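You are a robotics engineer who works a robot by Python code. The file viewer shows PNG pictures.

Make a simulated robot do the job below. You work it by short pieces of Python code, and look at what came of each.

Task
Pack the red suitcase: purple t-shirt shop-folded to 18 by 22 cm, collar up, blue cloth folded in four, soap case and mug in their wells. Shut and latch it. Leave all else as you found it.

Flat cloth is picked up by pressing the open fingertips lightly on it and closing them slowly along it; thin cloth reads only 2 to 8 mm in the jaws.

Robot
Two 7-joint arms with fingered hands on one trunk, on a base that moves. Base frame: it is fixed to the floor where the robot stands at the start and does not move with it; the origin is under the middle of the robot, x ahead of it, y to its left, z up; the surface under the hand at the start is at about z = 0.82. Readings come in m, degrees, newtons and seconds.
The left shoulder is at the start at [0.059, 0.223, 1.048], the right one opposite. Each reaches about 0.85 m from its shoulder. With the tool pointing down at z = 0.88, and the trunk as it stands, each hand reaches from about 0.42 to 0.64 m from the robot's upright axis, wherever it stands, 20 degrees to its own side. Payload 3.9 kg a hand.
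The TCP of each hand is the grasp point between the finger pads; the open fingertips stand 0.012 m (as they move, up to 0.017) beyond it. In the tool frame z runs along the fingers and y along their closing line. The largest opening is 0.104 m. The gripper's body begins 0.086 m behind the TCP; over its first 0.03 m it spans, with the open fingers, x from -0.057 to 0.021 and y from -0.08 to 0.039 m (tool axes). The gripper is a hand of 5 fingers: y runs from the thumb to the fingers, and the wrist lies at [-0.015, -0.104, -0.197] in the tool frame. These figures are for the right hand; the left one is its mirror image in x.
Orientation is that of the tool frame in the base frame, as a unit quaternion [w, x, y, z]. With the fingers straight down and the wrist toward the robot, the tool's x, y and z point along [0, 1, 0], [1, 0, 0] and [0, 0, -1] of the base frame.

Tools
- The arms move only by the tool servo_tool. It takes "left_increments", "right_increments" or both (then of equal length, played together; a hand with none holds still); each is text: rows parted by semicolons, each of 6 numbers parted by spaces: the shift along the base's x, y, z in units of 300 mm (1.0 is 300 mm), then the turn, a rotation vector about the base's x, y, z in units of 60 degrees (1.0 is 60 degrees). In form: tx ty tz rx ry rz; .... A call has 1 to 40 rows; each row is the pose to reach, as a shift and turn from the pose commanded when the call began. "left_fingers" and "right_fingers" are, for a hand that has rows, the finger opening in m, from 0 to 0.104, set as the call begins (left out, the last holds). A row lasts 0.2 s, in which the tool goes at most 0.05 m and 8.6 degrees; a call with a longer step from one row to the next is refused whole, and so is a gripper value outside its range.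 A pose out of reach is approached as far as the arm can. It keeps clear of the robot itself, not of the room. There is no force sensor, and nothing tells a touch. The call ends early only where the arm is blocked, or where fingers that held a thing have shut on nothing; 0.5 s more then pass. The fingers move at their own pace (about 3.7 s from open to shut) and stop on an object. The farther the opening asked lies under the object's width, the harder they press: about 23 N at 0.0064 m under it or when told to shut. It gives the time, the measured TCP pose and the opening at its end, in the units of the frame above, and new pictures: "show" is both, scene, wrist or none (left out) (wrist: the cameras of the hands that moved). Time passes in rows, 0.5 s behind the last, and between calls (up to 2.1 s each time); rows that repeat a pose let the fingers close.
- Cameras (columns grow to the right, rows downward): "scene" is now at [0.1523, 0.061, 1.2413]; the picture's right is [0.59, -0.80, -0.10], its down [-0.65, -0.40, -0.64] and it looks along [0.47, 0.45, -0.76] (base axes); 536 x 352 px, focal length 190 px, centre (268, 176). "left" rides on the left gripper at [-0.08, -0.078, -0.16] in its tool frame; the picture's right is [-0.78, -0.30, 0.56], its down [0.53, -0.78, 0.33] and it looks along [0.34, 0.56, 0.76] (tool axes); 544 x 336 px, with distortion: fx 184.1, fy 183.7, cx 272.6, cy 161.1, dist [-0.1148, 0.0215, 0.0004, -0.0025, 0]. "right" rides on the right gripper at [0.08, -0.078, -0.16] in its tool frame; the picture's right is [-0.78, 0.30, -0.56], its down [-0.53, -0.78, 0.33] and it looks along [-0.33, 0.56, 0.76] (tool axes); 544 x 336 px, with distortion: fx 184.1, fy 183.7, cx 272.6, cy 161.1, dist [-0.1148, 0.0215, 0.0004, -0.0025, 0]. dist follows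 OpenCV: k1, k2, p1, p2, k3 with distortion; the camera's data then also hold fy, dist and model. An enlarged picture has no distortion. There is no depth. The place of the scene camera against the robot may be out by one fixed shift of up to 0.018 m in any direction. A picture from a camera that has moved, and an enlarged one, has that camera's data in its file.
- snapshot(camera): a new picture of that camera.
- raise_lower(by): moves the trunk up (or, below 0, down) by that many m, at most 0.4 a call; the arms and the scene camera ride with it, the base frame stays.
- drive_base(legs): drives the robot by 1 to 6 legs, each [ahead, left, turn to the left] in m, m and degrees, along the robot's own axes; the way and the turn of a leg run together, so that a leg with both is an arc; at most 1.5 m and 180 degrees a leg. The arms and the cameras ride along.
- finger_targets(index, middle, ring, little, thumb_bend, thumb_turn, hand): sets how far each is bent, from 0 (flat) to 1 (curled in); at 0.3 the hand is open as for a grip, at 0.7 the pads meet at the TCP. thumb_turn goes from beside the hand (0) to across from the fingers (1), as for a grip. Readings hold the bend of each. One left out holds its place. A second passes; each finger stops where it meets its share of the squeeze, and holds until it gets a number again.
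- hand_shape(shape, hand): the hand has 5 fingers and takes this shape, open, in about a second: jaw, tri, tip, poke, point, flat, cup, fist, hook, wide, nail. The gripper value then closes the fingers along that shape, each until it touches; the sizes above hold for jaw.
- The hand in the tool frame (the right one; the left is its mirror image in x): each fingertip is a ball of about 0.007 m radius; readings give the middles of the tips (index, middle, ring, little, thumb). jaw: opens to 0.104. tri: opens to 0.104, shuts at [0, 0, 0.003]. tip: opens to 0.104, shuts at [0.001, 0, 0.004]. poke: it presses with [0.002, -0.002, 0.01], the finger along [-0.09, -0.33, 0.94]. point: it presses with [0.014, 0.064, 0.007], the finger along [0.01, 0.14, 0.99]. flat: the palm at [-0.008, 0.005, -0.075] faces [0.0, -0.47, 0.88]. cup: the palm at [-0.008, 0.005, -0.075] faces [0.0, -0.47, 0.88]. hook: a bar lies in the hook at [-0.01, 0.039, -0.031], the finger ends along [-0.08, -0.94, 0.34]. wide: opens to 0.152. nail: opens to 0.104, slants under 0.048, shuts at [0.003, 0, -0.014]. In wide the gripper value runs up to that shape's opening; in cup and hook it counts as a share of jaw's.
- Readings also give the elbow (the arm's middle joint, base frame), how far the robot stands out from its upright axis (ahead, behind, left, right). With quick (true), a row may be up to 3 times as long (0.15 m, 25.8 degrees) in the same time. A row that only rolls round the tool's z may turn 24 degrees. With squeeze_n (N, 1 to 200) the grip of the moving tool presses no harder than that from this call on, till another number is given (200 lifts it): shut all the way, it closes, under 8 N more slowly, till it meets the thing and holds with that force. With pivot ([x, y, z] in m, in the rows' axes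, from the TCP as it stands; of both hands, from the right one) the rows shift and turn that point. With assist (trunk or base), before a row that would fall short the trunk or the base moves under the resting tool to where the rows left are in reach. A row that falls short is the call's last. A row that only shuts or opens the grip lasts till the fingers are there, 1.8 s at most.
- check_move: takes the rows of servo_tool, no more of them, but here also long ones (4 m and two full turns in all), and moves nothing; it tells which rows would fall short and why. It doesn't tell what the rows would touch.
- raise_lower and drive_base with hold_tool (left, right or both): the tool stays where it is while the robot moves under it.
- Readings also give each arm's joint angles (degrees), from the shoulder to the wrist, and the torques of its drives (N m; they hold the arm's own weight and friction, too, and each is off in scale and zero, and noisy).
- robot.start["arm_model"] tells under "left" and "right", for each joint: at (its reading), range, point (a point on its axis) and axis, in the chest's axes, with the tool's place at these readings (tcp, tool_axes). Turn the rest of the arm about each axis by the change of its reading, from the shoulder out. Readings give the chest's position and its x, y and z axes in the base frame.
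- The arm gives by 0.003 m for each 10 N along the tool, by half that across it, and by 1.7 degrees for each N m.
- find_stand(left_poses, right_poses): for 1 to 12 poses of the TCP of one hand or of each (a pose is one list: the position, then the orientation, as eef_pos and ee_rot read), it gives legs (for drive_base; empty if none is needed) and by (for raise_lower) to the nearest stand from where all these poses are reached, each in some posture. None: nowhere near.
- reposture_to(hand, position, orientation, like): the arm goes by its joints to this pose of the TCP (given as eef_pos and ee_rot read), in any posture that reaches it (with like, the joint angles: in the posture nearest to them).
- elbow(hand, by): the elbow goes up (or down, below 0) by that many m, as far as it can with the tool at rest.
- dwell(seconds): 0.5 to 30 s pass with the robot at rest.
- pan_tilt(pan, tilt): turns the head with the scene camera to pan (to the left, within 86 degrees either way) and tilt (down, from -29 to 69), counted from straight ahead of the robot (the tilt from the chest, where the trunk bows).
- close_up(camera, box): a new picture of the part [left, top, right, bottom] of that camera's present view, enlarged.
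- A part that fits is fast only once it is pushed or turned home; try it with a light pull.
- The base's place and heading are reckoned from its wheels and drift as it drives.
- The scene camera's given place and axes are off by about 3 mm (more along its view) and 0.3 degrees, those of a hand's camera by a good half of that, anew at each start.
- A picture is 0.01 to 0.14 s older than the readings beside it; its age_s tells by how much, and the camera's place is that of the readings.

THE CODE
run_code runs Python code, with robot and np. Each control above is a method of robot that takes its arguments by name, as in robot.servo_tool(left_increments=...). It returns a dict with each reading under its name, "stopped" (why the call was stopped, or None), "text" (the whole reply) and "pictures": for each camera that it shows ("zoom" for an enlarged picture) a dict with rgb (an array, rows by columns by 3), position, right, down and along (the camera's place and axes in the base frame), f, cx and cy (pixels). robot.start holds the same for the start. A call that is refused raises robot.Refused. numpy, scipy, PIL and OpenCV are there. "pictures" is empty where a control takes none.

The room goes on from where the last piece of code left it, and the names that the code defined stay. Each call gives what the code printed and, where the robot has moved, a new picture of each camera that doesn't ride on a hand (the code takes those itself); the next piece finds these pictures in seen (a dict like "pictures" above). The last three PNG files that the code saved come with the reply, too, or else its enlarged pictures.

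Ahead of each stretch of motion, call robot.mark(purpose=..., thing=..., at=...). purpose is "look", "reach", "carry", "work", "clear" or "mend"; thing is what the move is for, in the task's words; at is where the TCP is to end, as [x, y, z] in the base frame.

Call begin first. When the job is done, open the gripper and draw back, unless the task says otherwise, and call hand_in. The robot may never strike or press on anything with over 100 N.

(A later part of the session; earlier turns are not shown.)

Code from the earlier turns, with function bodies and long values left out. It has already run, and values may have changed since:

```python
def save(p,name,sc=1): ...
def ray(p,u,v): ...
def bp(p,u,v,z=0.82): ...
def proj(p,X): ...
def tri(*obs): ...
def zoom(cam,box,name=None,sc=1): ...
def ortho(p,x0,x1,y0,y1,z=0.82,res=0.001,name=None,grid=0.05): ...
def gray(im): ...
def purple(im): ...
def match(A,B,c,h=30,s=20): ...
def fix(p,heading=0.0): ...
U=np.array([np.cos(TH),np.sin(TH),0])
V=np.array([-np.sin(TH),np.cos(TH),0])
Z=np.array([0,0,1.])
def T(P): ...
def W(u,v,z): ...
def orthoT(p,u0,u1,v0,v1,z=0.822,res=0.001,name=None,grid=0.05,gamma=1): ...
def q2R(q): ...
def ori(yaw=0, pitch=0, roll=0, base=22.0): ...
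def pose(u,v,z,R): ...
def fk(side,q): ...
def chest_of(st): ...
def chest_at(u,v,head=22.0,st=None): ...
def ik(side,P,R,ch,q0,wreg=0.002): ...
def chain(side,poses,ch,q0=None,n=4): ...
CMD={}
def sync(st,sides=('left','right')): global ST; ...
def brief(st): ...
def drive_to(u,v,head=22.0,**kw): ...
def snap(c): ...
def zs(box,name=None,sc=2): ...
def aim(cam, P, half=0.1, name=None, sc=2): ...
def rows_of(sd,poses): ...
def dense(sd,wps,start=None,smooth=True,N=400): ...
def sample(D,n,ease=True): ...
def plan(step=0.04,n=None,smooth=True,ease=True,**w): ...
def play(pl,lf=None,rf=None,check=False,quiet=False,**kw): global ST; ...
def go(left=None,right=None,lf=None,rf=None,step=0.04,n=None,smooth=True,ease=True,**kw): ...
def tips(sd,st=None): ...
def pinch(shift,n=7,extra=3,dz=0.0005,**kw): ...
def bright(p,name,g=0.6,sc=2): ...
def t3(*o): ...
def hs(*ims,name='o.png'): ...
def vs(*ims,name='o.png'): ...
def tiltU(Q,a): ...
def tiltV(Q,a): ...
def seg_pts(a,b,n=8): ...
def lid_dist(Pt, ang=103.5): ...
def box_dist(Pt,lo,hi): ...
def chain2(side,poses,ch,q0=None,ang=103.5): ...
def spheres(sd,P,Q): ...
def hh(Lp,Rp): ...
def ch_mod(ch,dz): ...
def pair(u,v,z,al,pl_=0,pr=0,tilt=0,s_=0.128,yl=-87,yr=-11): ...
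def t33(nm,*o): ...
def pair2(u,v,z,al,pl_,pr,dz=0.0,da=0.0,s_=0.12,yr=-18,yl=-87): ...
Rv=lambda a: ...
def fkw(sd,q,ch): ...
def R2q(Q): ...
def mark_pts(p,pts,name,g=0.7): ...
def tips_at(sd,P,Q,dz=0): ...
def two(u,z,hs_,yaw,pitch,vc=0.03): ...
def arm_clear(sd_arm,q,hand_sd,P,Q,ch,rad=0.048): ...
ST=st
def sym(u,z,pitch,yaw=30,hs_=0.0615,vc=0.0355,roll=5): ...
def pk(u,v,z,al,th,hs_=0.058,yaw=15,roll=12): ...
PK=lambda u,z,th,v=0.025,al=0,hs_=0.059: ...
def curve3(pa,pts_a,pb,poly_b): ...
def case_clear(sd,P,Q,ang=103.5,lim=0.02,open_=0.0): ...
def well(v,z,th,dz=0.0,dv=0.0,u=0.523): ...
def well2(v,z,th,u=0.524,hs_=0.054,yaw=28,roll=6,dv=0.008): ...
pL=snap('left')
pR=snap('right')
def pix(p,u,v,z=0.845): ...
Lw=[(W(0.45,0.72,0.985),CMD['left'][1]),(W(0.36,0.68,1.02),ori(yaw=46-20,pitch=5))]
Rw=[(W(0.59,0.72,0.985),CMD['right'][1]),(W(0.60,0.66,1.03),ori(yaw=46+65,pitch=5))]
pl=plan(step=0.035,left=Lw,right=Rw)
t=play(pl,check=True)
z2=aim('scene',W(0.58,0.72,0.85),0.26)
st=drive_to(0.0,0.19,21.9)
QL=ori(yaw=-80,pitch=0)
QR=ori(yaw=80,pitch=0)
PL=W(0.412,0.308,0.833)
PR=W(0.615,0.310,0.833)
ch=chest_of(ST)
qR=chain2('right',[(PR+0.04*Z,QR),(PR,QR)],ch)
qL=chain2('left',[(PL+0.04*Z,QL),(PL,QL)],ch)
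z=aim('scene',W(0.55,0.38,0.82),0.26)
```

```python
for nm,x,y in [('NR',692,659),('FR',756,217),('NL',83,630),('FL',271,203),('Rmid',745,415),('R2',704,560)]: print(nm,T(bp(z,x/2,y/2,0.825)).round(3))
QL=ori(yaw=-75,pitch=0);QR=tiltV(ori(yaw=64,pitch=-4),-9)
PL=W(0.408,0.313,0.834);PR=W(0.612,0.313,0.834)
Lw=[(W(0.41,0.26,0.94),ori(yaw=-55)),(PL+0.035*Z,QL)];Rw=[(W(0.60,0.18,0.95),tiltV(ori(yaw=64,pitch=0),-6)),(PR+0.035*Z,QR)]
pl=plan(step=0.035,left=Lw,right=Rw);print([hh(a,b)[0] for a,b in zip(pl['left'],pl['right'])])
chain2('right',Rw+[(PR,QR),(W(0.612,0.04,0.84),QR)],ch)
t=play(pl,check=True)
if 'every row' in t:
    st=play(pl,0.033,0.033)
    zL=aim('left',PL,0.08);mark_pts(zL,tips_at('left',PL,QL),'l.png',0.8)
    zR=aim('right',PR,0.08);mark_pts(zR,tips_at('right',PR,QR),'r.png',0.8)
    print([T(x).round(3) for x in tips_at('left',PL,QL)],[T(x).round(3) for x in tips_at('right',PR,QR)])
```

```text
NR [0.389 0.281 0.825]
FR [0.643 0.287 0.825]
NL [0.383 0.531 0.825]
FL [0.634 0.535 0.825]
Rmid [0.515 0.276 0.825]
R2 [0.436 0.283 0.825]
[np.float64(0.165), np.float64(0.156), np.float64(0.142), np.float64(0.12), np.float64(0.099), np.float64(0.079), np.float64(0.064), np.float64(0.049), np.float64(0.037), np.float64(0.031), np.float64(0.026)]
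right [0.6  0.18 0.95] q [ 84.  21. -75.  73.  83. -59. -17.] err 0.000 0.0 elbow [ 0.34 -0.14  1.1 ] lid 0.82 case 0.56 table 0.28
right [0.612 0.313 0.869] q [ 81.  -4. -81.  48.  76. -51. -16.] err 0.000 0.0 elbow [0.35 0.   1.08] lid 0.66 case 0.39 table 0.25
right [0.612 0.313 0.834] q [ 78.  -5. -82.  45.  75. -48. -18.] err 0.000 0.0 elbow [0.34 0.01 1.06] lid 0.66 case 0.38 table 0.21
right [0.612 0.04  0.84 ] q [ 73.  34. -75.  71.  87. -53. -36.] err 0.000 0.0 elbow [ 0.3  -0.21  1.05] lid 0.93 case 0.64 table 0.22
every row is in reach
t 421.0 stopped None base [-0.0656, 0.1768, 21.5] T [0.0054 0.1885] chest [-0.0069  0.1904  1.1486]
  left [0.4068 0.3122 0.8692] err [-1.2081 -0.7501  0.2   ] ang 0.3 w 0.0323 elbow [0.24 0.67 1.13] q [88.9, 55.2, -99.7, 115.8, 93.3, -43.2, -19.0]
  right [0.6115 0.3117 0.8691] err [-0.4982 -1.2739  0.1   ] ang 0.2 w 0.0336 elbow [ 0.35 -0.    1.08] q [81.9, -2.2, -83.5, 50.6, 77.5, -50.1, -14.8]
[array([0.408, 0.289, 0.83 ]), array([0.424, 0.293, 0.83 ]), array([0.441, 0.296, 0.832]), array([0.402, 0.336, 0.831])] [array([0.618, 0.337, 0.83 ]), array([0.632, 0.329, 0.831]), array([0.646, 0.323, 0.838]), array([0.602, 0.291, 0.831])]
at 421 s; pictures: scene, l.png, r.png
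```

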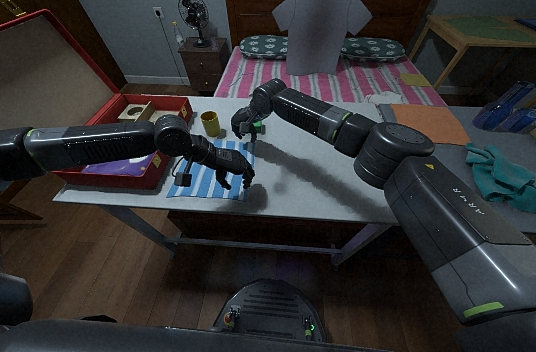

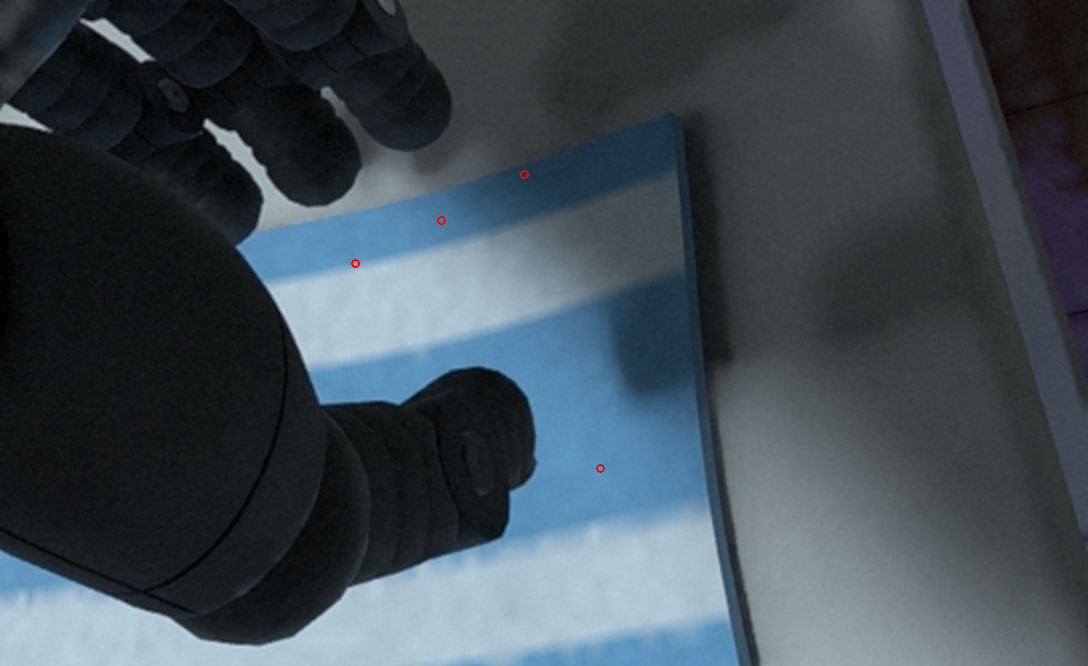

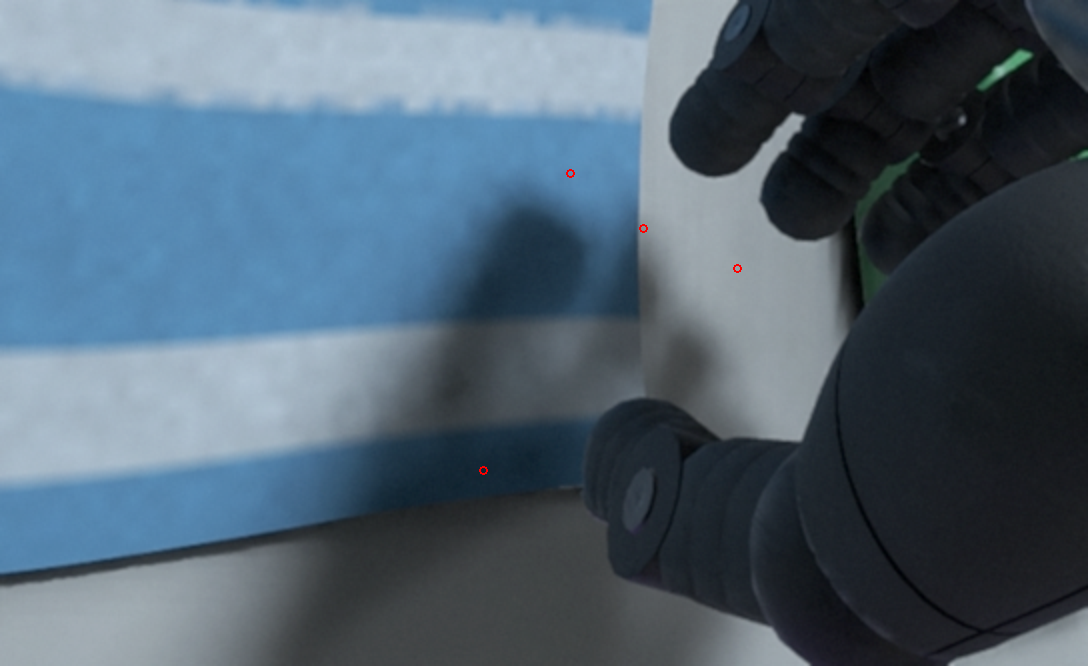

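```python
PL=W(0.407,0.3115,0.8318);PR=W(0.611,0.3135,0.8318)
st=go([(PL,QL)],[(PR,QR)],step=0.012,quiet=True)
yL=QL.apply([0,1,0]);yR=QR.apply([0,1,0]);yR[2]=0
st=pinch({'left':-0.008*yL,'right':0.008*yR},n=7,extra=3)
robot.mark(purpose='carry',thing='blue cloth',at=list(map(float,W(0.615,0.06,0.845))))
st=go([(CMD['left'][0]+0.018*Z-0.015*V,QL)],[(CMD['right'][0]+0.018*Z-0.015*V,QR)],n=3)
zL=aim('left',CMD['left'][0]-0.01*Z,0.1);bright(zL,'l.png',0.7)
zR=aim('right',CMD['right'][0]-0.01*Z,0.1);bright(zR,'r.png',0.7)
```

```text
t 424.7 stopped None base [-0.0656, 0.1768, 21.5] T [0.0054 0.1885] chest [-0.0085  0.19    1.1486]
  left [0.4058 0.3175 0.8352] err [ 0.8593 -1.7188  2.9   ] ang 0.6 w 0.0 elbow [0.23 0.67 1.11] q [84.4, 55.2, -100.7, 114.0, 90.5, -39.8, -21.3]
  right [0.613  0.3204 0.8352] err [-1.5808 -0.2612  2.9   ] ang 0.2 w 0.0 elbow [0.34 0.02 1.07] q [78.5, -5.8, -83.1, 43.8, 77.1, -47.5, -18.9]
t 425.8 stopped None base [-0.0656, 0.1768, 21.5] T [0.0054 0.1885] chest [-0.0069  0.1907  1.1488]
  left [0.4053 0.3033 0.8501] err [ 0.4203 -0.8859 -0.2   ] ang 0.4 w 0.0 elbow [0.24 0.66 1.12] q [87.3, 53.4, -101.3, 115.3, 89.8, -40.6, -17.1]
  right [0.6131 0.3057 0.8495] err [-1.4833  0.0313 -0.8   ] ang 0.2 w 0.0 elbow [ 0.35 -0.    1.07] q [79.6, -2.0, -82.7, 49.4, 76.6, -49.1, -16.8]
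at 426 s; pictures: scene, l.png, r.png
```

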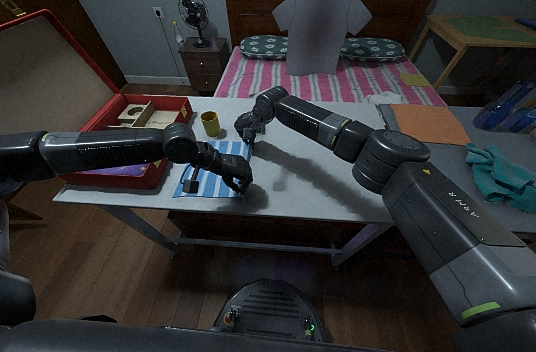

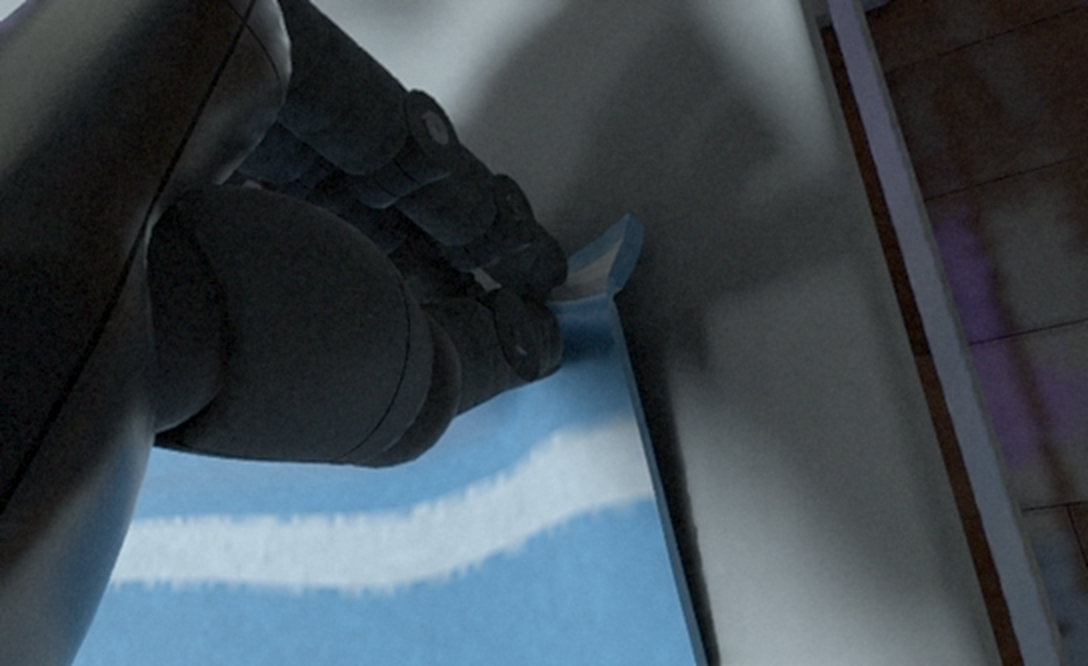

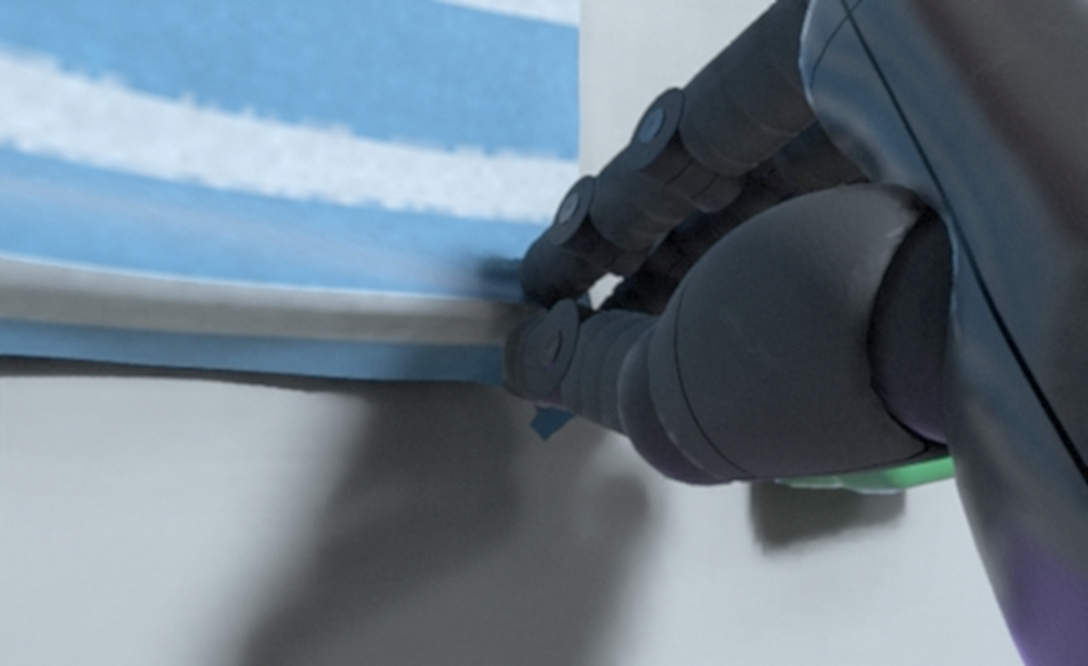

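```python
Lw=[(W(0.403,0.065,0.846),QL)];Rw=[(W(0.613,0.067,0.846),QR)]
t=go(Lw,Rw,step=0.026,check=True)
if 'every row' in t: st=go(Lw,Rw,step=0.026)
z=aim('scene',W(0.52,0.17,0.82),0.26);bright(z,'s.png',0.8)
orthoT(z,0.34,0.72,-0.02,0.38,z=0.824,res=0.0005,name='o.png',gamma=0.8)
bright(snap('right'),'r.png',0.8)
```

```text
every row is in reach
t 428.3 stopped None base [-0.0656, 0.1768, 21.5] T [0.0054 0.1885] chest [-0.0069  0.1874  1.1492]
  left [0.4033 0.0628 0.8459] err [ 0.2904 -2.2026 -0.1   ] ang 0.2 w 0.0 elbow [0.35 0.47 1.1 ] q [85.1, 13.1, -99.0, 98.2, 69.9, -44.3, 16.7]
  right [0.6111 0.064  0.8447] err [-1.911  -2.9544 -1.3   ] ang 0.2 w 0.0 elbow [ 0.3  -0.2   1.06] q [76.0, 32.5, -78.9, 72.3, 87.1, -50.8, -32.5]
at 428 s; pictures: scene, s.png, o.png, r.png
```

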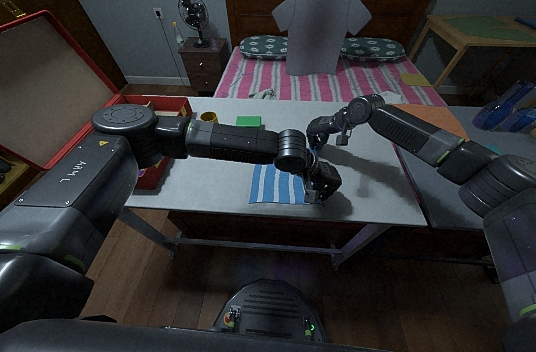

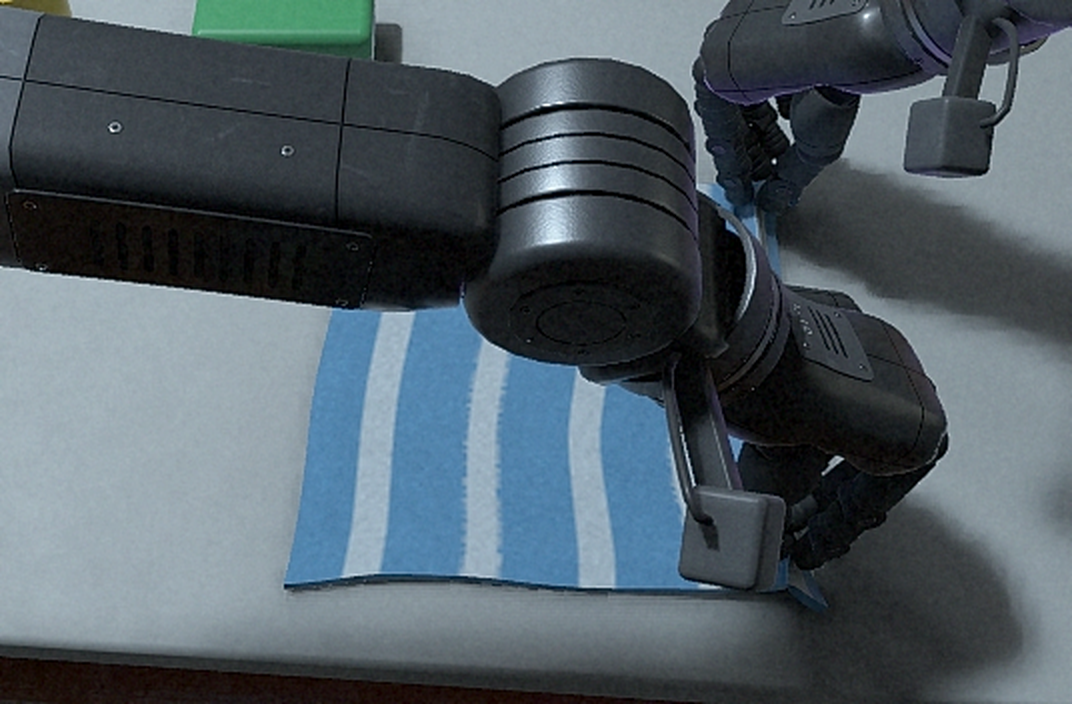

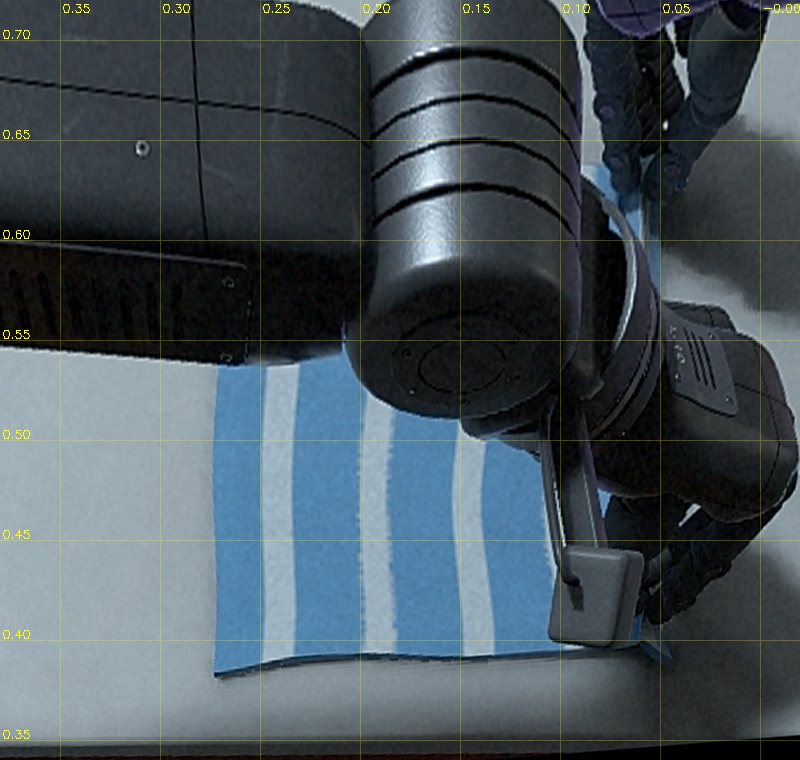

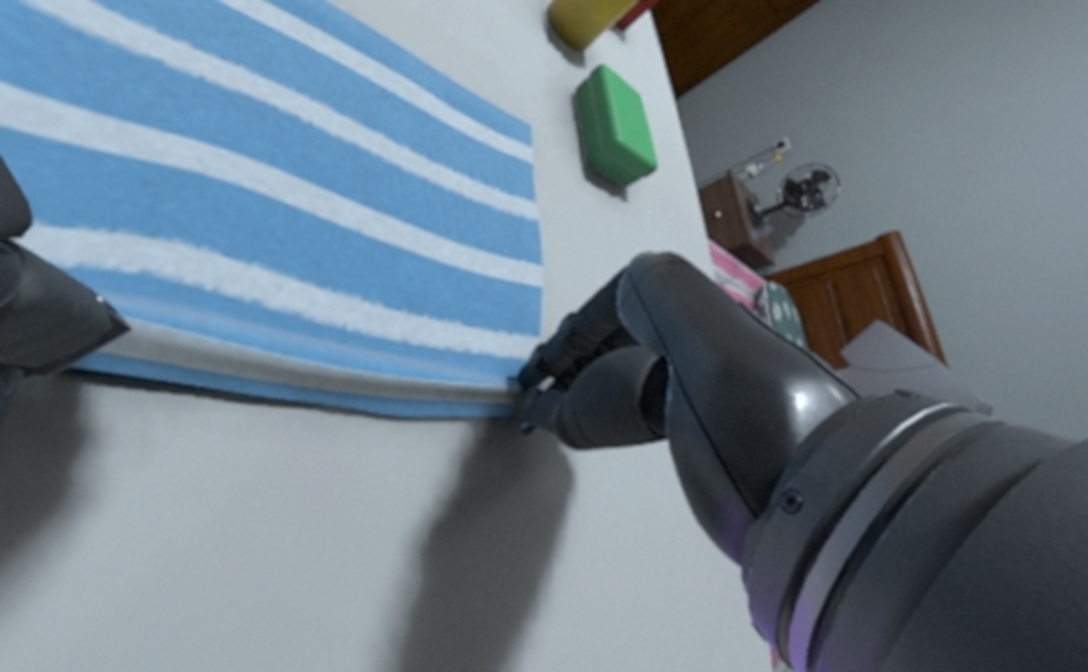

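```python
def lean(a): return tiltU(QL,a),tiltU(QR,a)
pts=[(0.085,0.888,5),(0.15,0.91,13),(0.205,0.885,21),(0.228,0.848,26)]
Lw=[(W(0.403,v,zz),lean(a)[0]) for v,zz,a in pts];Rw=[(W(0.613,v+0.003,zz),lean(a)[1]) for v,zz,a in pts]
print([hh(a,b)[0] for a,b in zip(Lw,Rw)])
ch=chest_of(ST);chain2('right',Rw,ch);chain2('left',Lw,ch)
t=go(Lw,Rw,step=0.02,check=True)
robot.mark(purpose='work',thing='blue cloth',at=list(map(float,Rw[-1][0])))
if 'every row' in t: st=go(Lw,Rw,step=0.02)
z=aim('scene',W(0.52,0.2,0.82),0.24);bright(z,'s.png',0.8)
bright(snap('left'),'l.png',0.7);bright(snap('right'),'r.png',0.7)
```

```text
[np.float64(0.028), np.float64(0.028), np.float64(0.029), np.float64(0.029)]
right [0.613 0.088 0.888] q [ 82.  28. -81.  73.  83. -57. -25.] err 0.000 0.0 elbow [ 0.32 -0.18  1.09] lid 0.87 case 0.59 table 0.27
right [0.613 0.153 0.91 ] q [ 88.  16. -85.  68.  78. -64. -17.] err 0.000 0.0 elbow [ 0.35 -0.11  1.12] lid 0.79 case 0.52 table 0.30
right [0.613 0.208 0.885] q [ 88.   2. -90.  55.  74. -66. -15.] err 0.000 0.0 elbow [ 0.36 -0.03  1.12] lid 0.70 case 0.43 table 0.28
right [0.613 0.231 0.848] q [ 86.  -7. -93.  44.  71. -66. -17.] err 0.000 0.0 elbow [0.35 0.02 1.1 ] lid 0.65 case 0.38 table 0.24
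left [0.403 0.085 0.888] q [ 87.  21. -96. 105.  74. -42.  14.] err 0.000 0.0 elbow [0.34 0.5  1.11] lid 0.41 case 0.23 table 0.26
left [0.403 0.15  0.91 ] q [ 85.  36. -93. 113.  82. -36.   3.] err 0.000 0.0 elbow [0.31 0.59 1.11] lid 0.34 case 0.22 table 0.26
left [0.403 0.205 0.885] q [ 74.  49. -88. 114.  96. -29. -22.] err 0.000 0.0 elbow [0.25 0.64 1.07] lid 0.30 case 0.19 table 0.21
left [0.403 0.228 0.848] q [ 61.  52. -80. 110. 110. -28. -44.] err 0.000 0.0 elbow [0.22 0.65 1.03] lid 0.30 case 0.15 table 0.16
every row is in reach
t 431.3 stopped None base [-0.0656, 0.1768, 21.5] T [0.0054 0.1885] chest [-0.0071  0.191   1.1489]
  left [0.403  0.2278 0.8485] err [-0.0104 -0.1731  0.5   ] ang 0.4 w 0.0 elbow [0.23 0.66 1.04] q [64.7, 51.7, -85.4, 110.3, 111.6, -24.7, -43.9]
  right [0.6116 0.2305 0.8478] err [-1.4269 -0.5164 -0.2   ] ang 0.4 w 0.0 elbow [0.35 0.01 1.1 ] q [85.3, -5.3, -91.8, 46.2, 70.3, -66.7, -16.0]
at 431 s; pictures: scene, s.png, l.png, r.png
```

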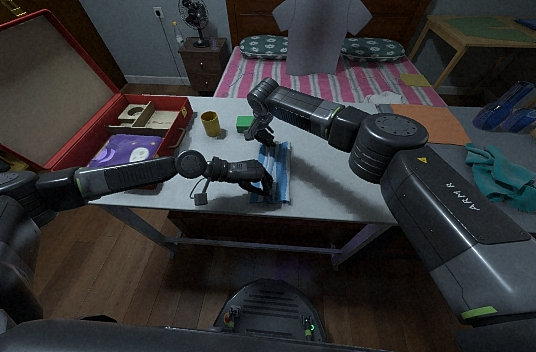

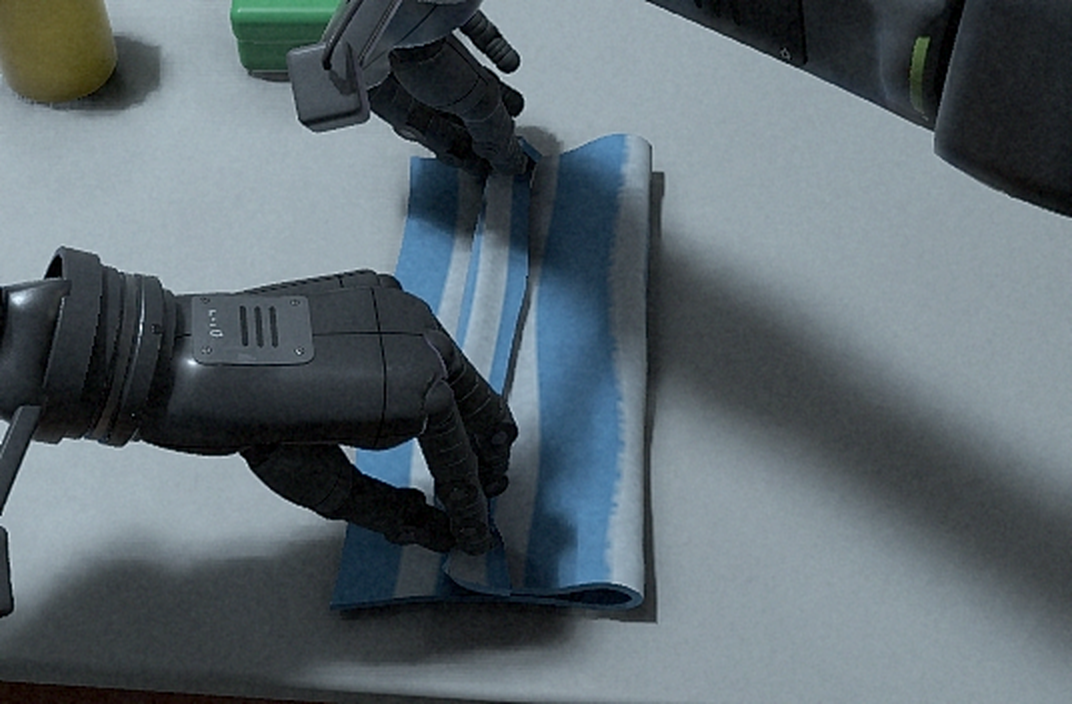

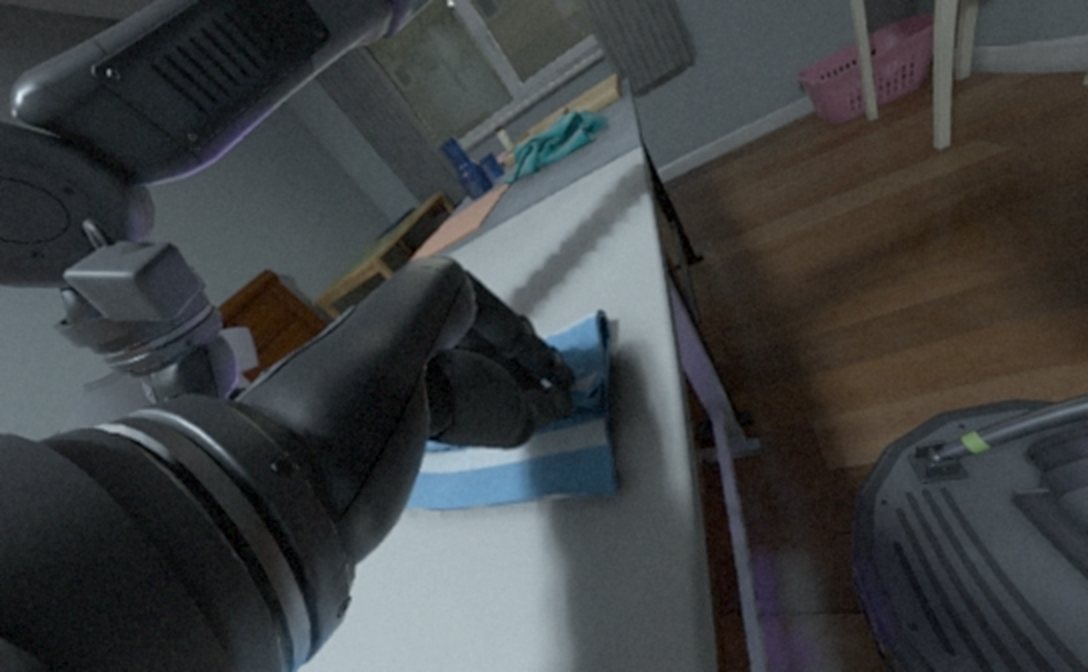

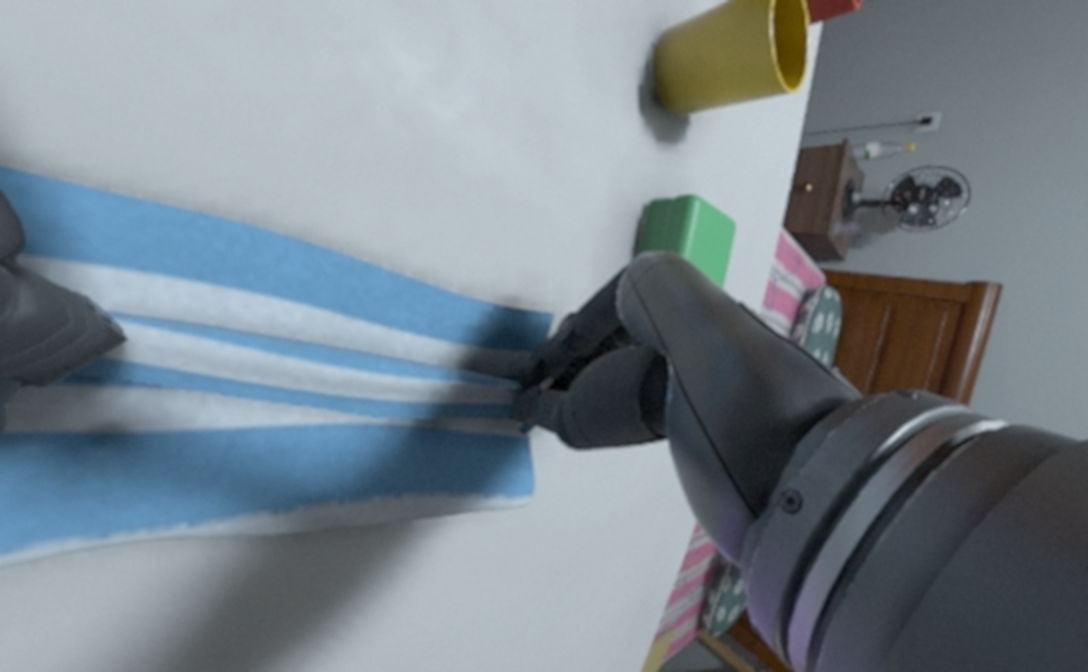

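```python
brief(ST)
p=snap('scene'); bright(p,'a.png',0.8)
pl_=snap('left'); bright(pl_,'b.png',0.8)
pr_=snap('right'); bright(pr_,'c.png',0.8)
```

```text
t 431.3 stopped None base [-0.0656, 0.1768, 21.5] T [0.0054 0.1885] chest [-0.0071  0.191   1.1489]
  left [0.403  0.2278 0.8485] err [-0.0104 -0.1731  0.5   ] ang 0.4 w 0.0 elbow [0.23 0.66 1.04] q [64.7, 51.7, -85.4, 110.3, 111.6, -24.7, -43.9]
  right [0.6116 0.2305 0.8478] err [-1.4269 -0.5164 -0.2   ] ang 0.4 w 0.0 elbow [0.35 0.01 1.1 ] q [85.3, -5.3, -91.8, 46.2, 70.3, -66.7, -16.0]
at 431 s; pictures: a.png, b.png, c.png
```

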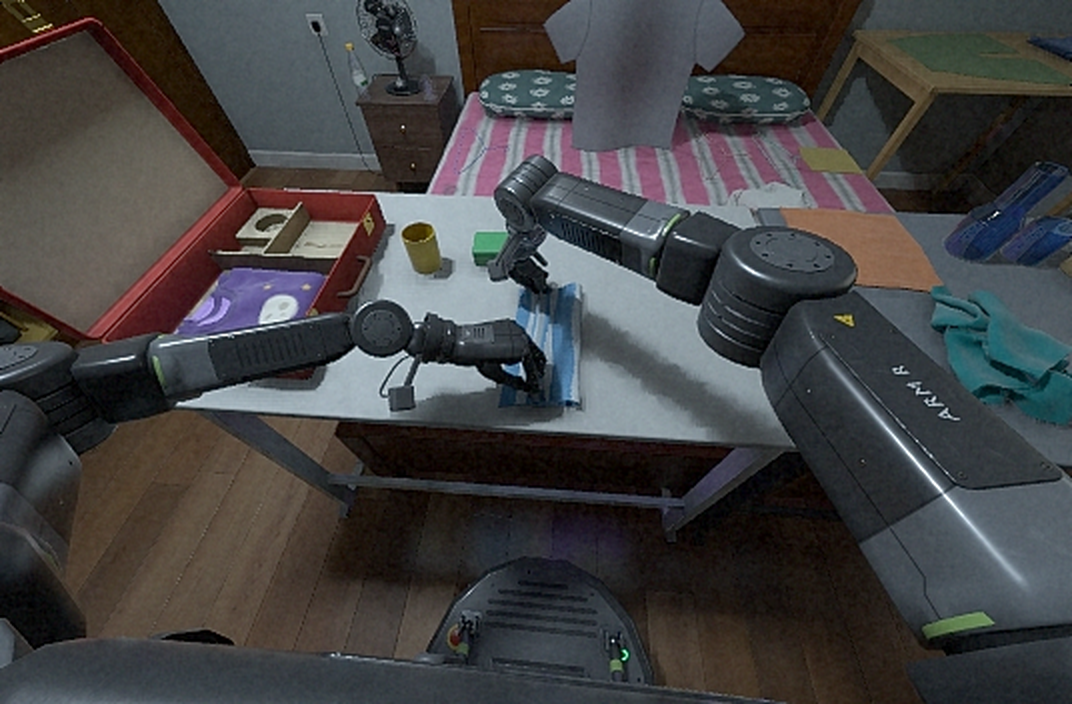

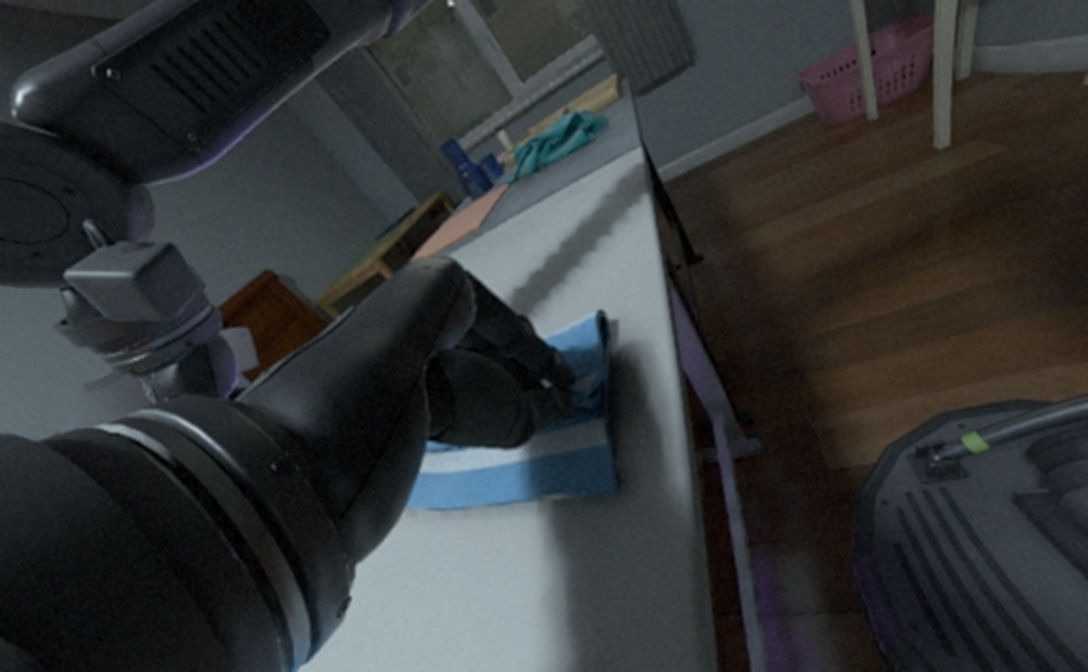

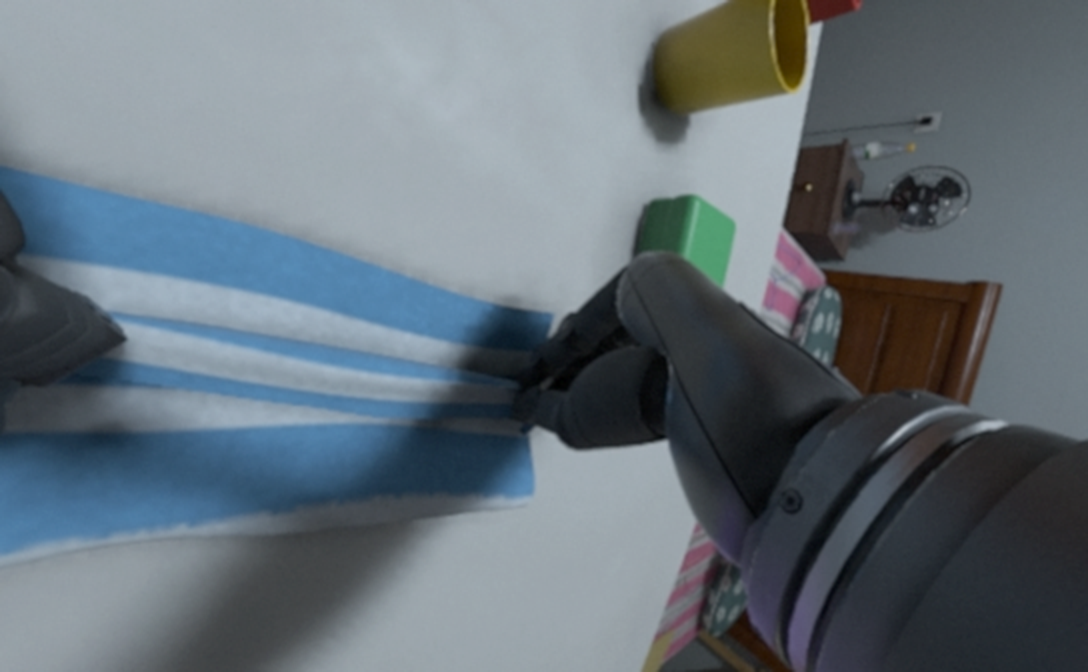

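```python
z=aim('scene',W(0.5,0.21,0.83),0.2,'a.png')
orthoT(pr_,0.36,0.68,0.10,0.32,z=0.83,res=0.0005,name='b.png',grid=0.02,gamma=0.7)
zz=aim('left',CMD['left'][0],0.08,'c.png'); bright(zz,'c.png',0.55)
print(tips('left'),tips('right'),sep='\n')
```

```text
[[0.3983 0.2207 0.8464]
 [0.4151 0.2255 0.8449]
 [0.4303 0.2333 0.8449]
 [0.4447 0.2424 0.8555]
 [0.4022 0.2308 0.8418]]
[[0.6092 0.2338 0.84  ]
 [0.6232 0.2254 0.8485]
 [0.636  0.2217 0.8568]
 [0.649  0.2238 0.87  ]
 [0.6066 0.2201 0.8482]]
at 431 s; pictures: a.png, b.png, c.png
```

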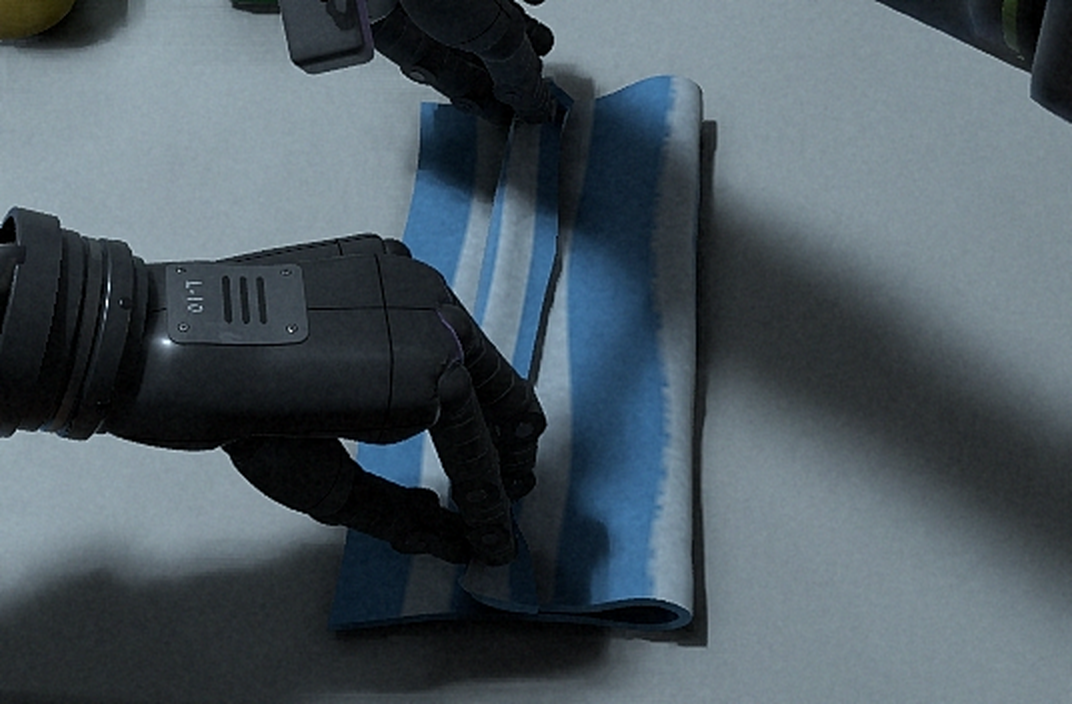

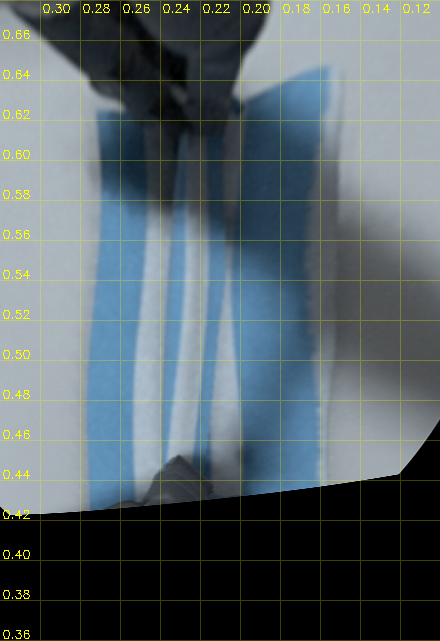

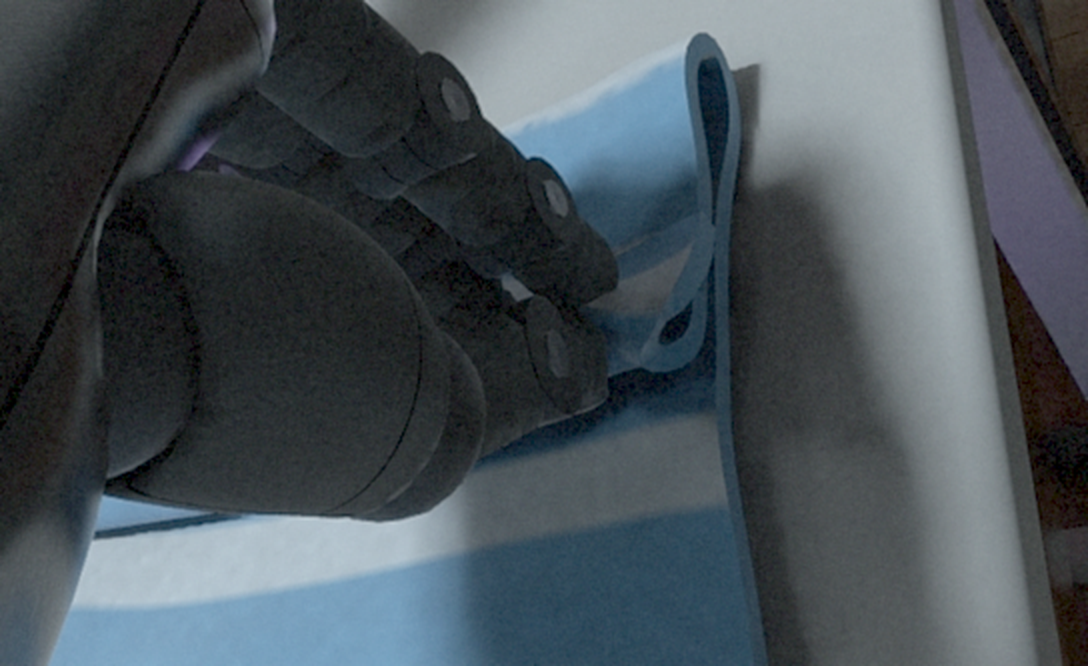

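```python
PL,QL=CMD['left'];PR,QR=CMD['right']
robot.mark(purpose='clear',thing='blue cloth',at=list(map(float,PL+0.002*Z)))
st=play({'left':[(PL+0.002*Z*min(1,(i+1)/5),QL) for i in range(6)],'right':[(PR+0.003*Z*min(1,(i+1)/5),QR) for i in range(6)]},lf=0.036,rf=0.036)
z=aim('scene',W(0.5,0.21,0.83),0.2,'a.png')
zz=aim('left',CMD['left'][0],0.08); bright(zz,'b.png',0.55)
zz=aim('right',CMD['right'][0],0.1); bright(zz,'c.png',0.55)
print(tips('left'),tips('right'),sep='\n')
```

```text
t 433.3 stopped None base [-0.0656, 0.1768, 21.5] T [0.0054 0.1885] chest [-0.007   0.1906  1.1488]
  left [0.4019 0.2269 0.8503] err [-1.1464 -1.1162  0.3   ] ang 0.3 w 0.0365 elbow [0.23 0.66 1.04] q [65.1, 51.7, -85.5, 110.6, 111.3, -24.9, -43.1]
  right [0.6129 0.2296 0.8511] err [-0.1485 -1.3564  0.1   ] ang 0.4 w 0.0362 elbow [0.35 0.01 1.1 ] q [85.6, -5.2, -91.6, 46.3, 70.4, -66.8, -16.1]
[[0.4031 0.2027 0.8582]
 [0.4187 0.2061 0.8553]
 [0.4357 0.2105 0.8578]
 [0.4499 0.219  0.8678]
 [0.3951 0.2485 0.8364]]
[[0.6188 0.2499 0.8352]
 [0.6341 0.2436 0.8411]
 [0.6491 0.2412 0.8489]
 [0.6612 0.2431 0.8644]
 [0.6015 0.2079 0.8585]]
at 433 s; pictures: scene, a.png, b.png, c.png
```

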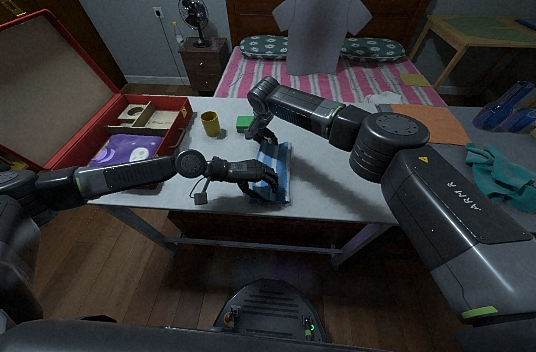

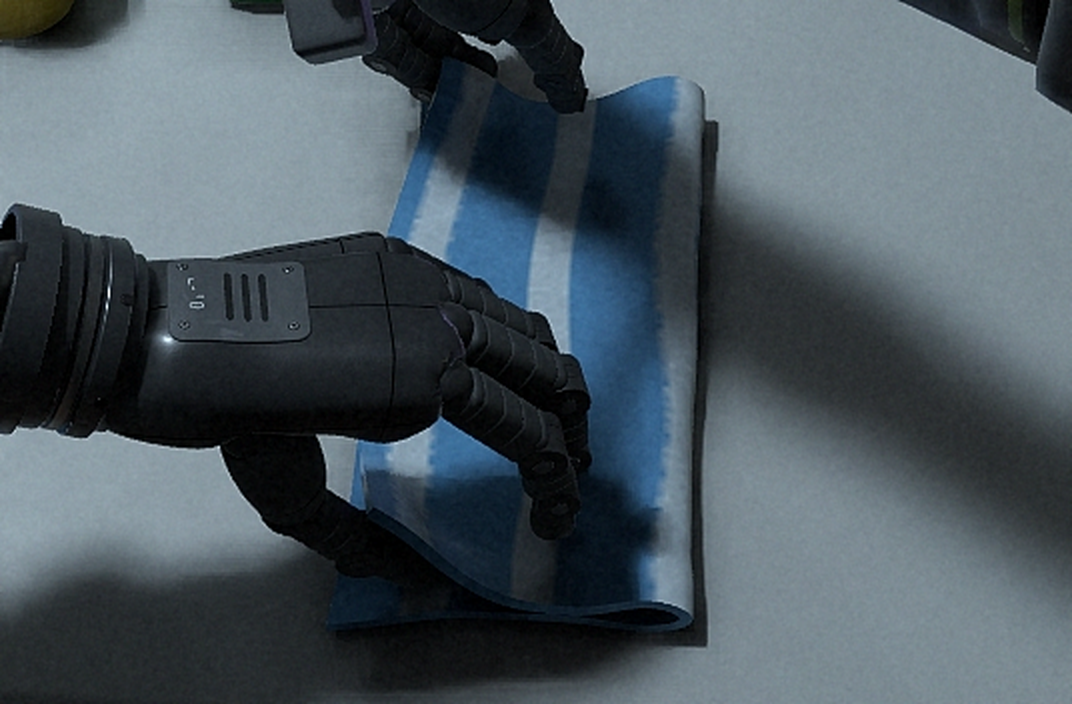

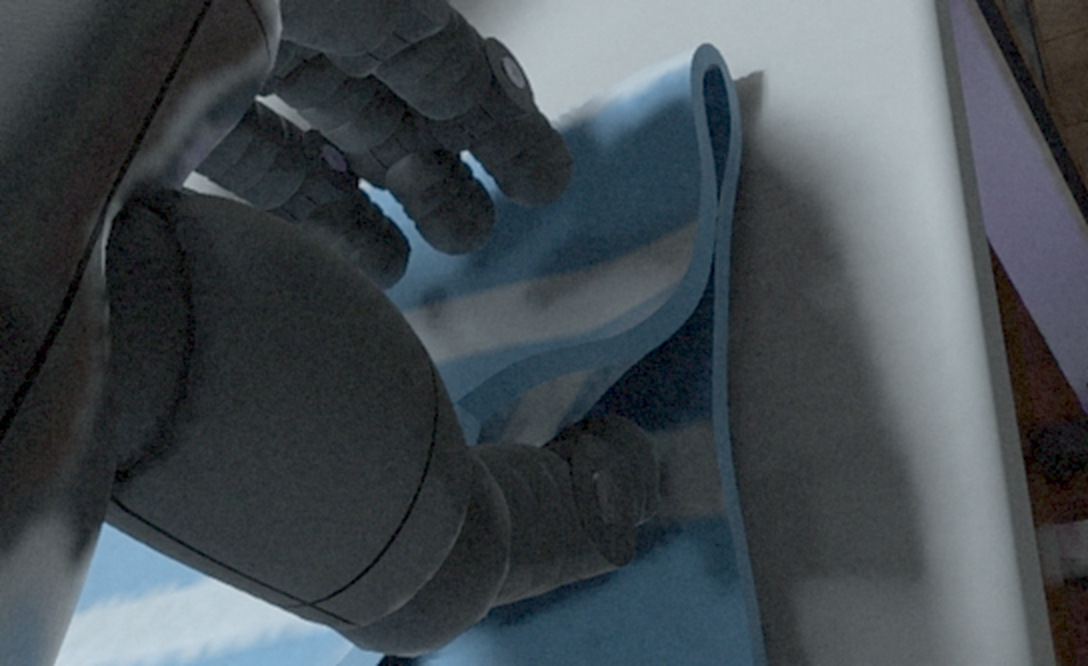

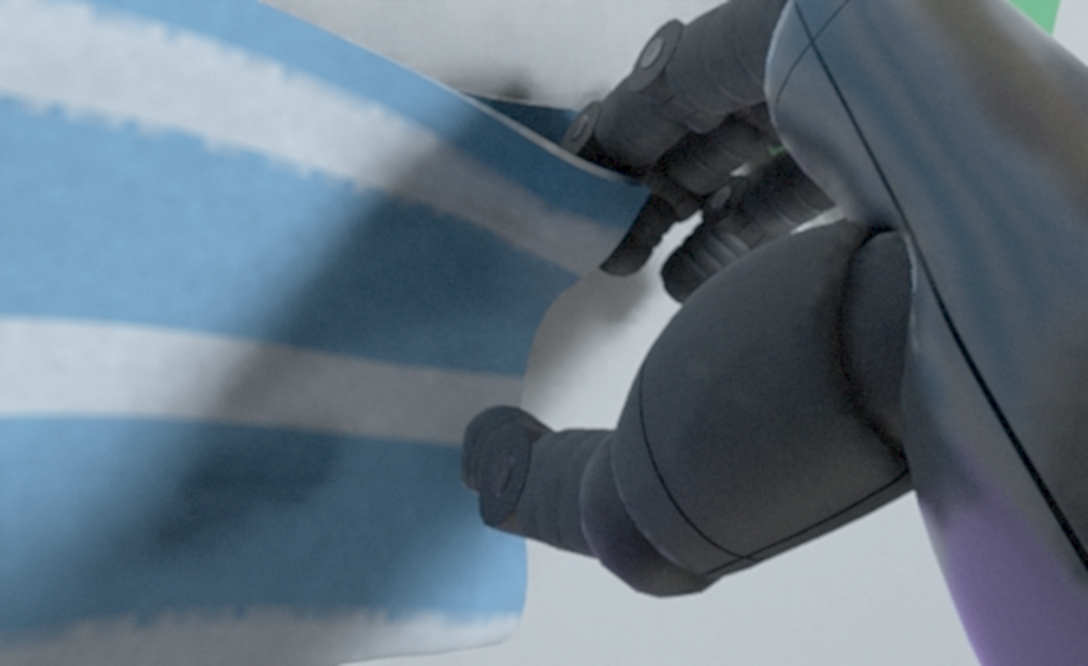

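```python
PL,QL=CMD['left'];PR,QR=CMD['right']
wl=[(PL+0.02*V-0.006*U+0.002*Z,QL),(PL+0.04*V-0.012*U+0.014*Z,QL),(PL+0.055*V-0.015*U+0.05*Z,QL)]
wr=[(PR+0.02*V+0.003*U+0.003*Z,QR),(PR+0.04*V+0.003*U+0.016*Z,QR),(PR+0.05*V+0.0*U+0.055*Z,QR)]
t=go(wl,wr,step=0.015,check=True)
if 'every row' in t:
    robot.mark(purpose='clear',thing='blue cloth',at=list(map(float,wl[-1][0])))
    st=go(wl,wr,step=0.015)
    z=aim('scene',W(0.5,0.21,0.83),0.2,'a.png')
    orthoT(z,0.34,0.68,0.10,0.32,z=0.828,res=0.0005,name='b.png',grid=0.02,gamma=0.7)
    pr_=snap('right');orthoT(pr_,0.34,0.68,0.10,0.32,z=0.828,res=0.0005,name='c.png',grid=0.02,gamma=0.7)
```

```text
every row is in reach
t 434.9 stopped None base [-0.0656, 0.1768, 21.5] T [0.0054 0.1885] chest [-0.0075  0.1911  1.1491]
  left [0.3864 0.2824 0.9004] err [-1.571  -0.5952  0.4   ] ang 0.2 w 0.0365 elbow [0.18 0.69 1.07] q [65.0, 62.9, -78.1, 117.2, 118.3, -32.3, -46.1]
  right [0.6121 0.2801 0.9062] err [-0.9021 -0.9001  0.2   ] ang 0.4 w 0.0362 elbow [0.34 0.07 1.13] q [90.8, -15.5, -89.9, 33.8, 74.7, -70.4, -19.8]
at 435 s; pictures: scene, a.png, b.png, c.png
```

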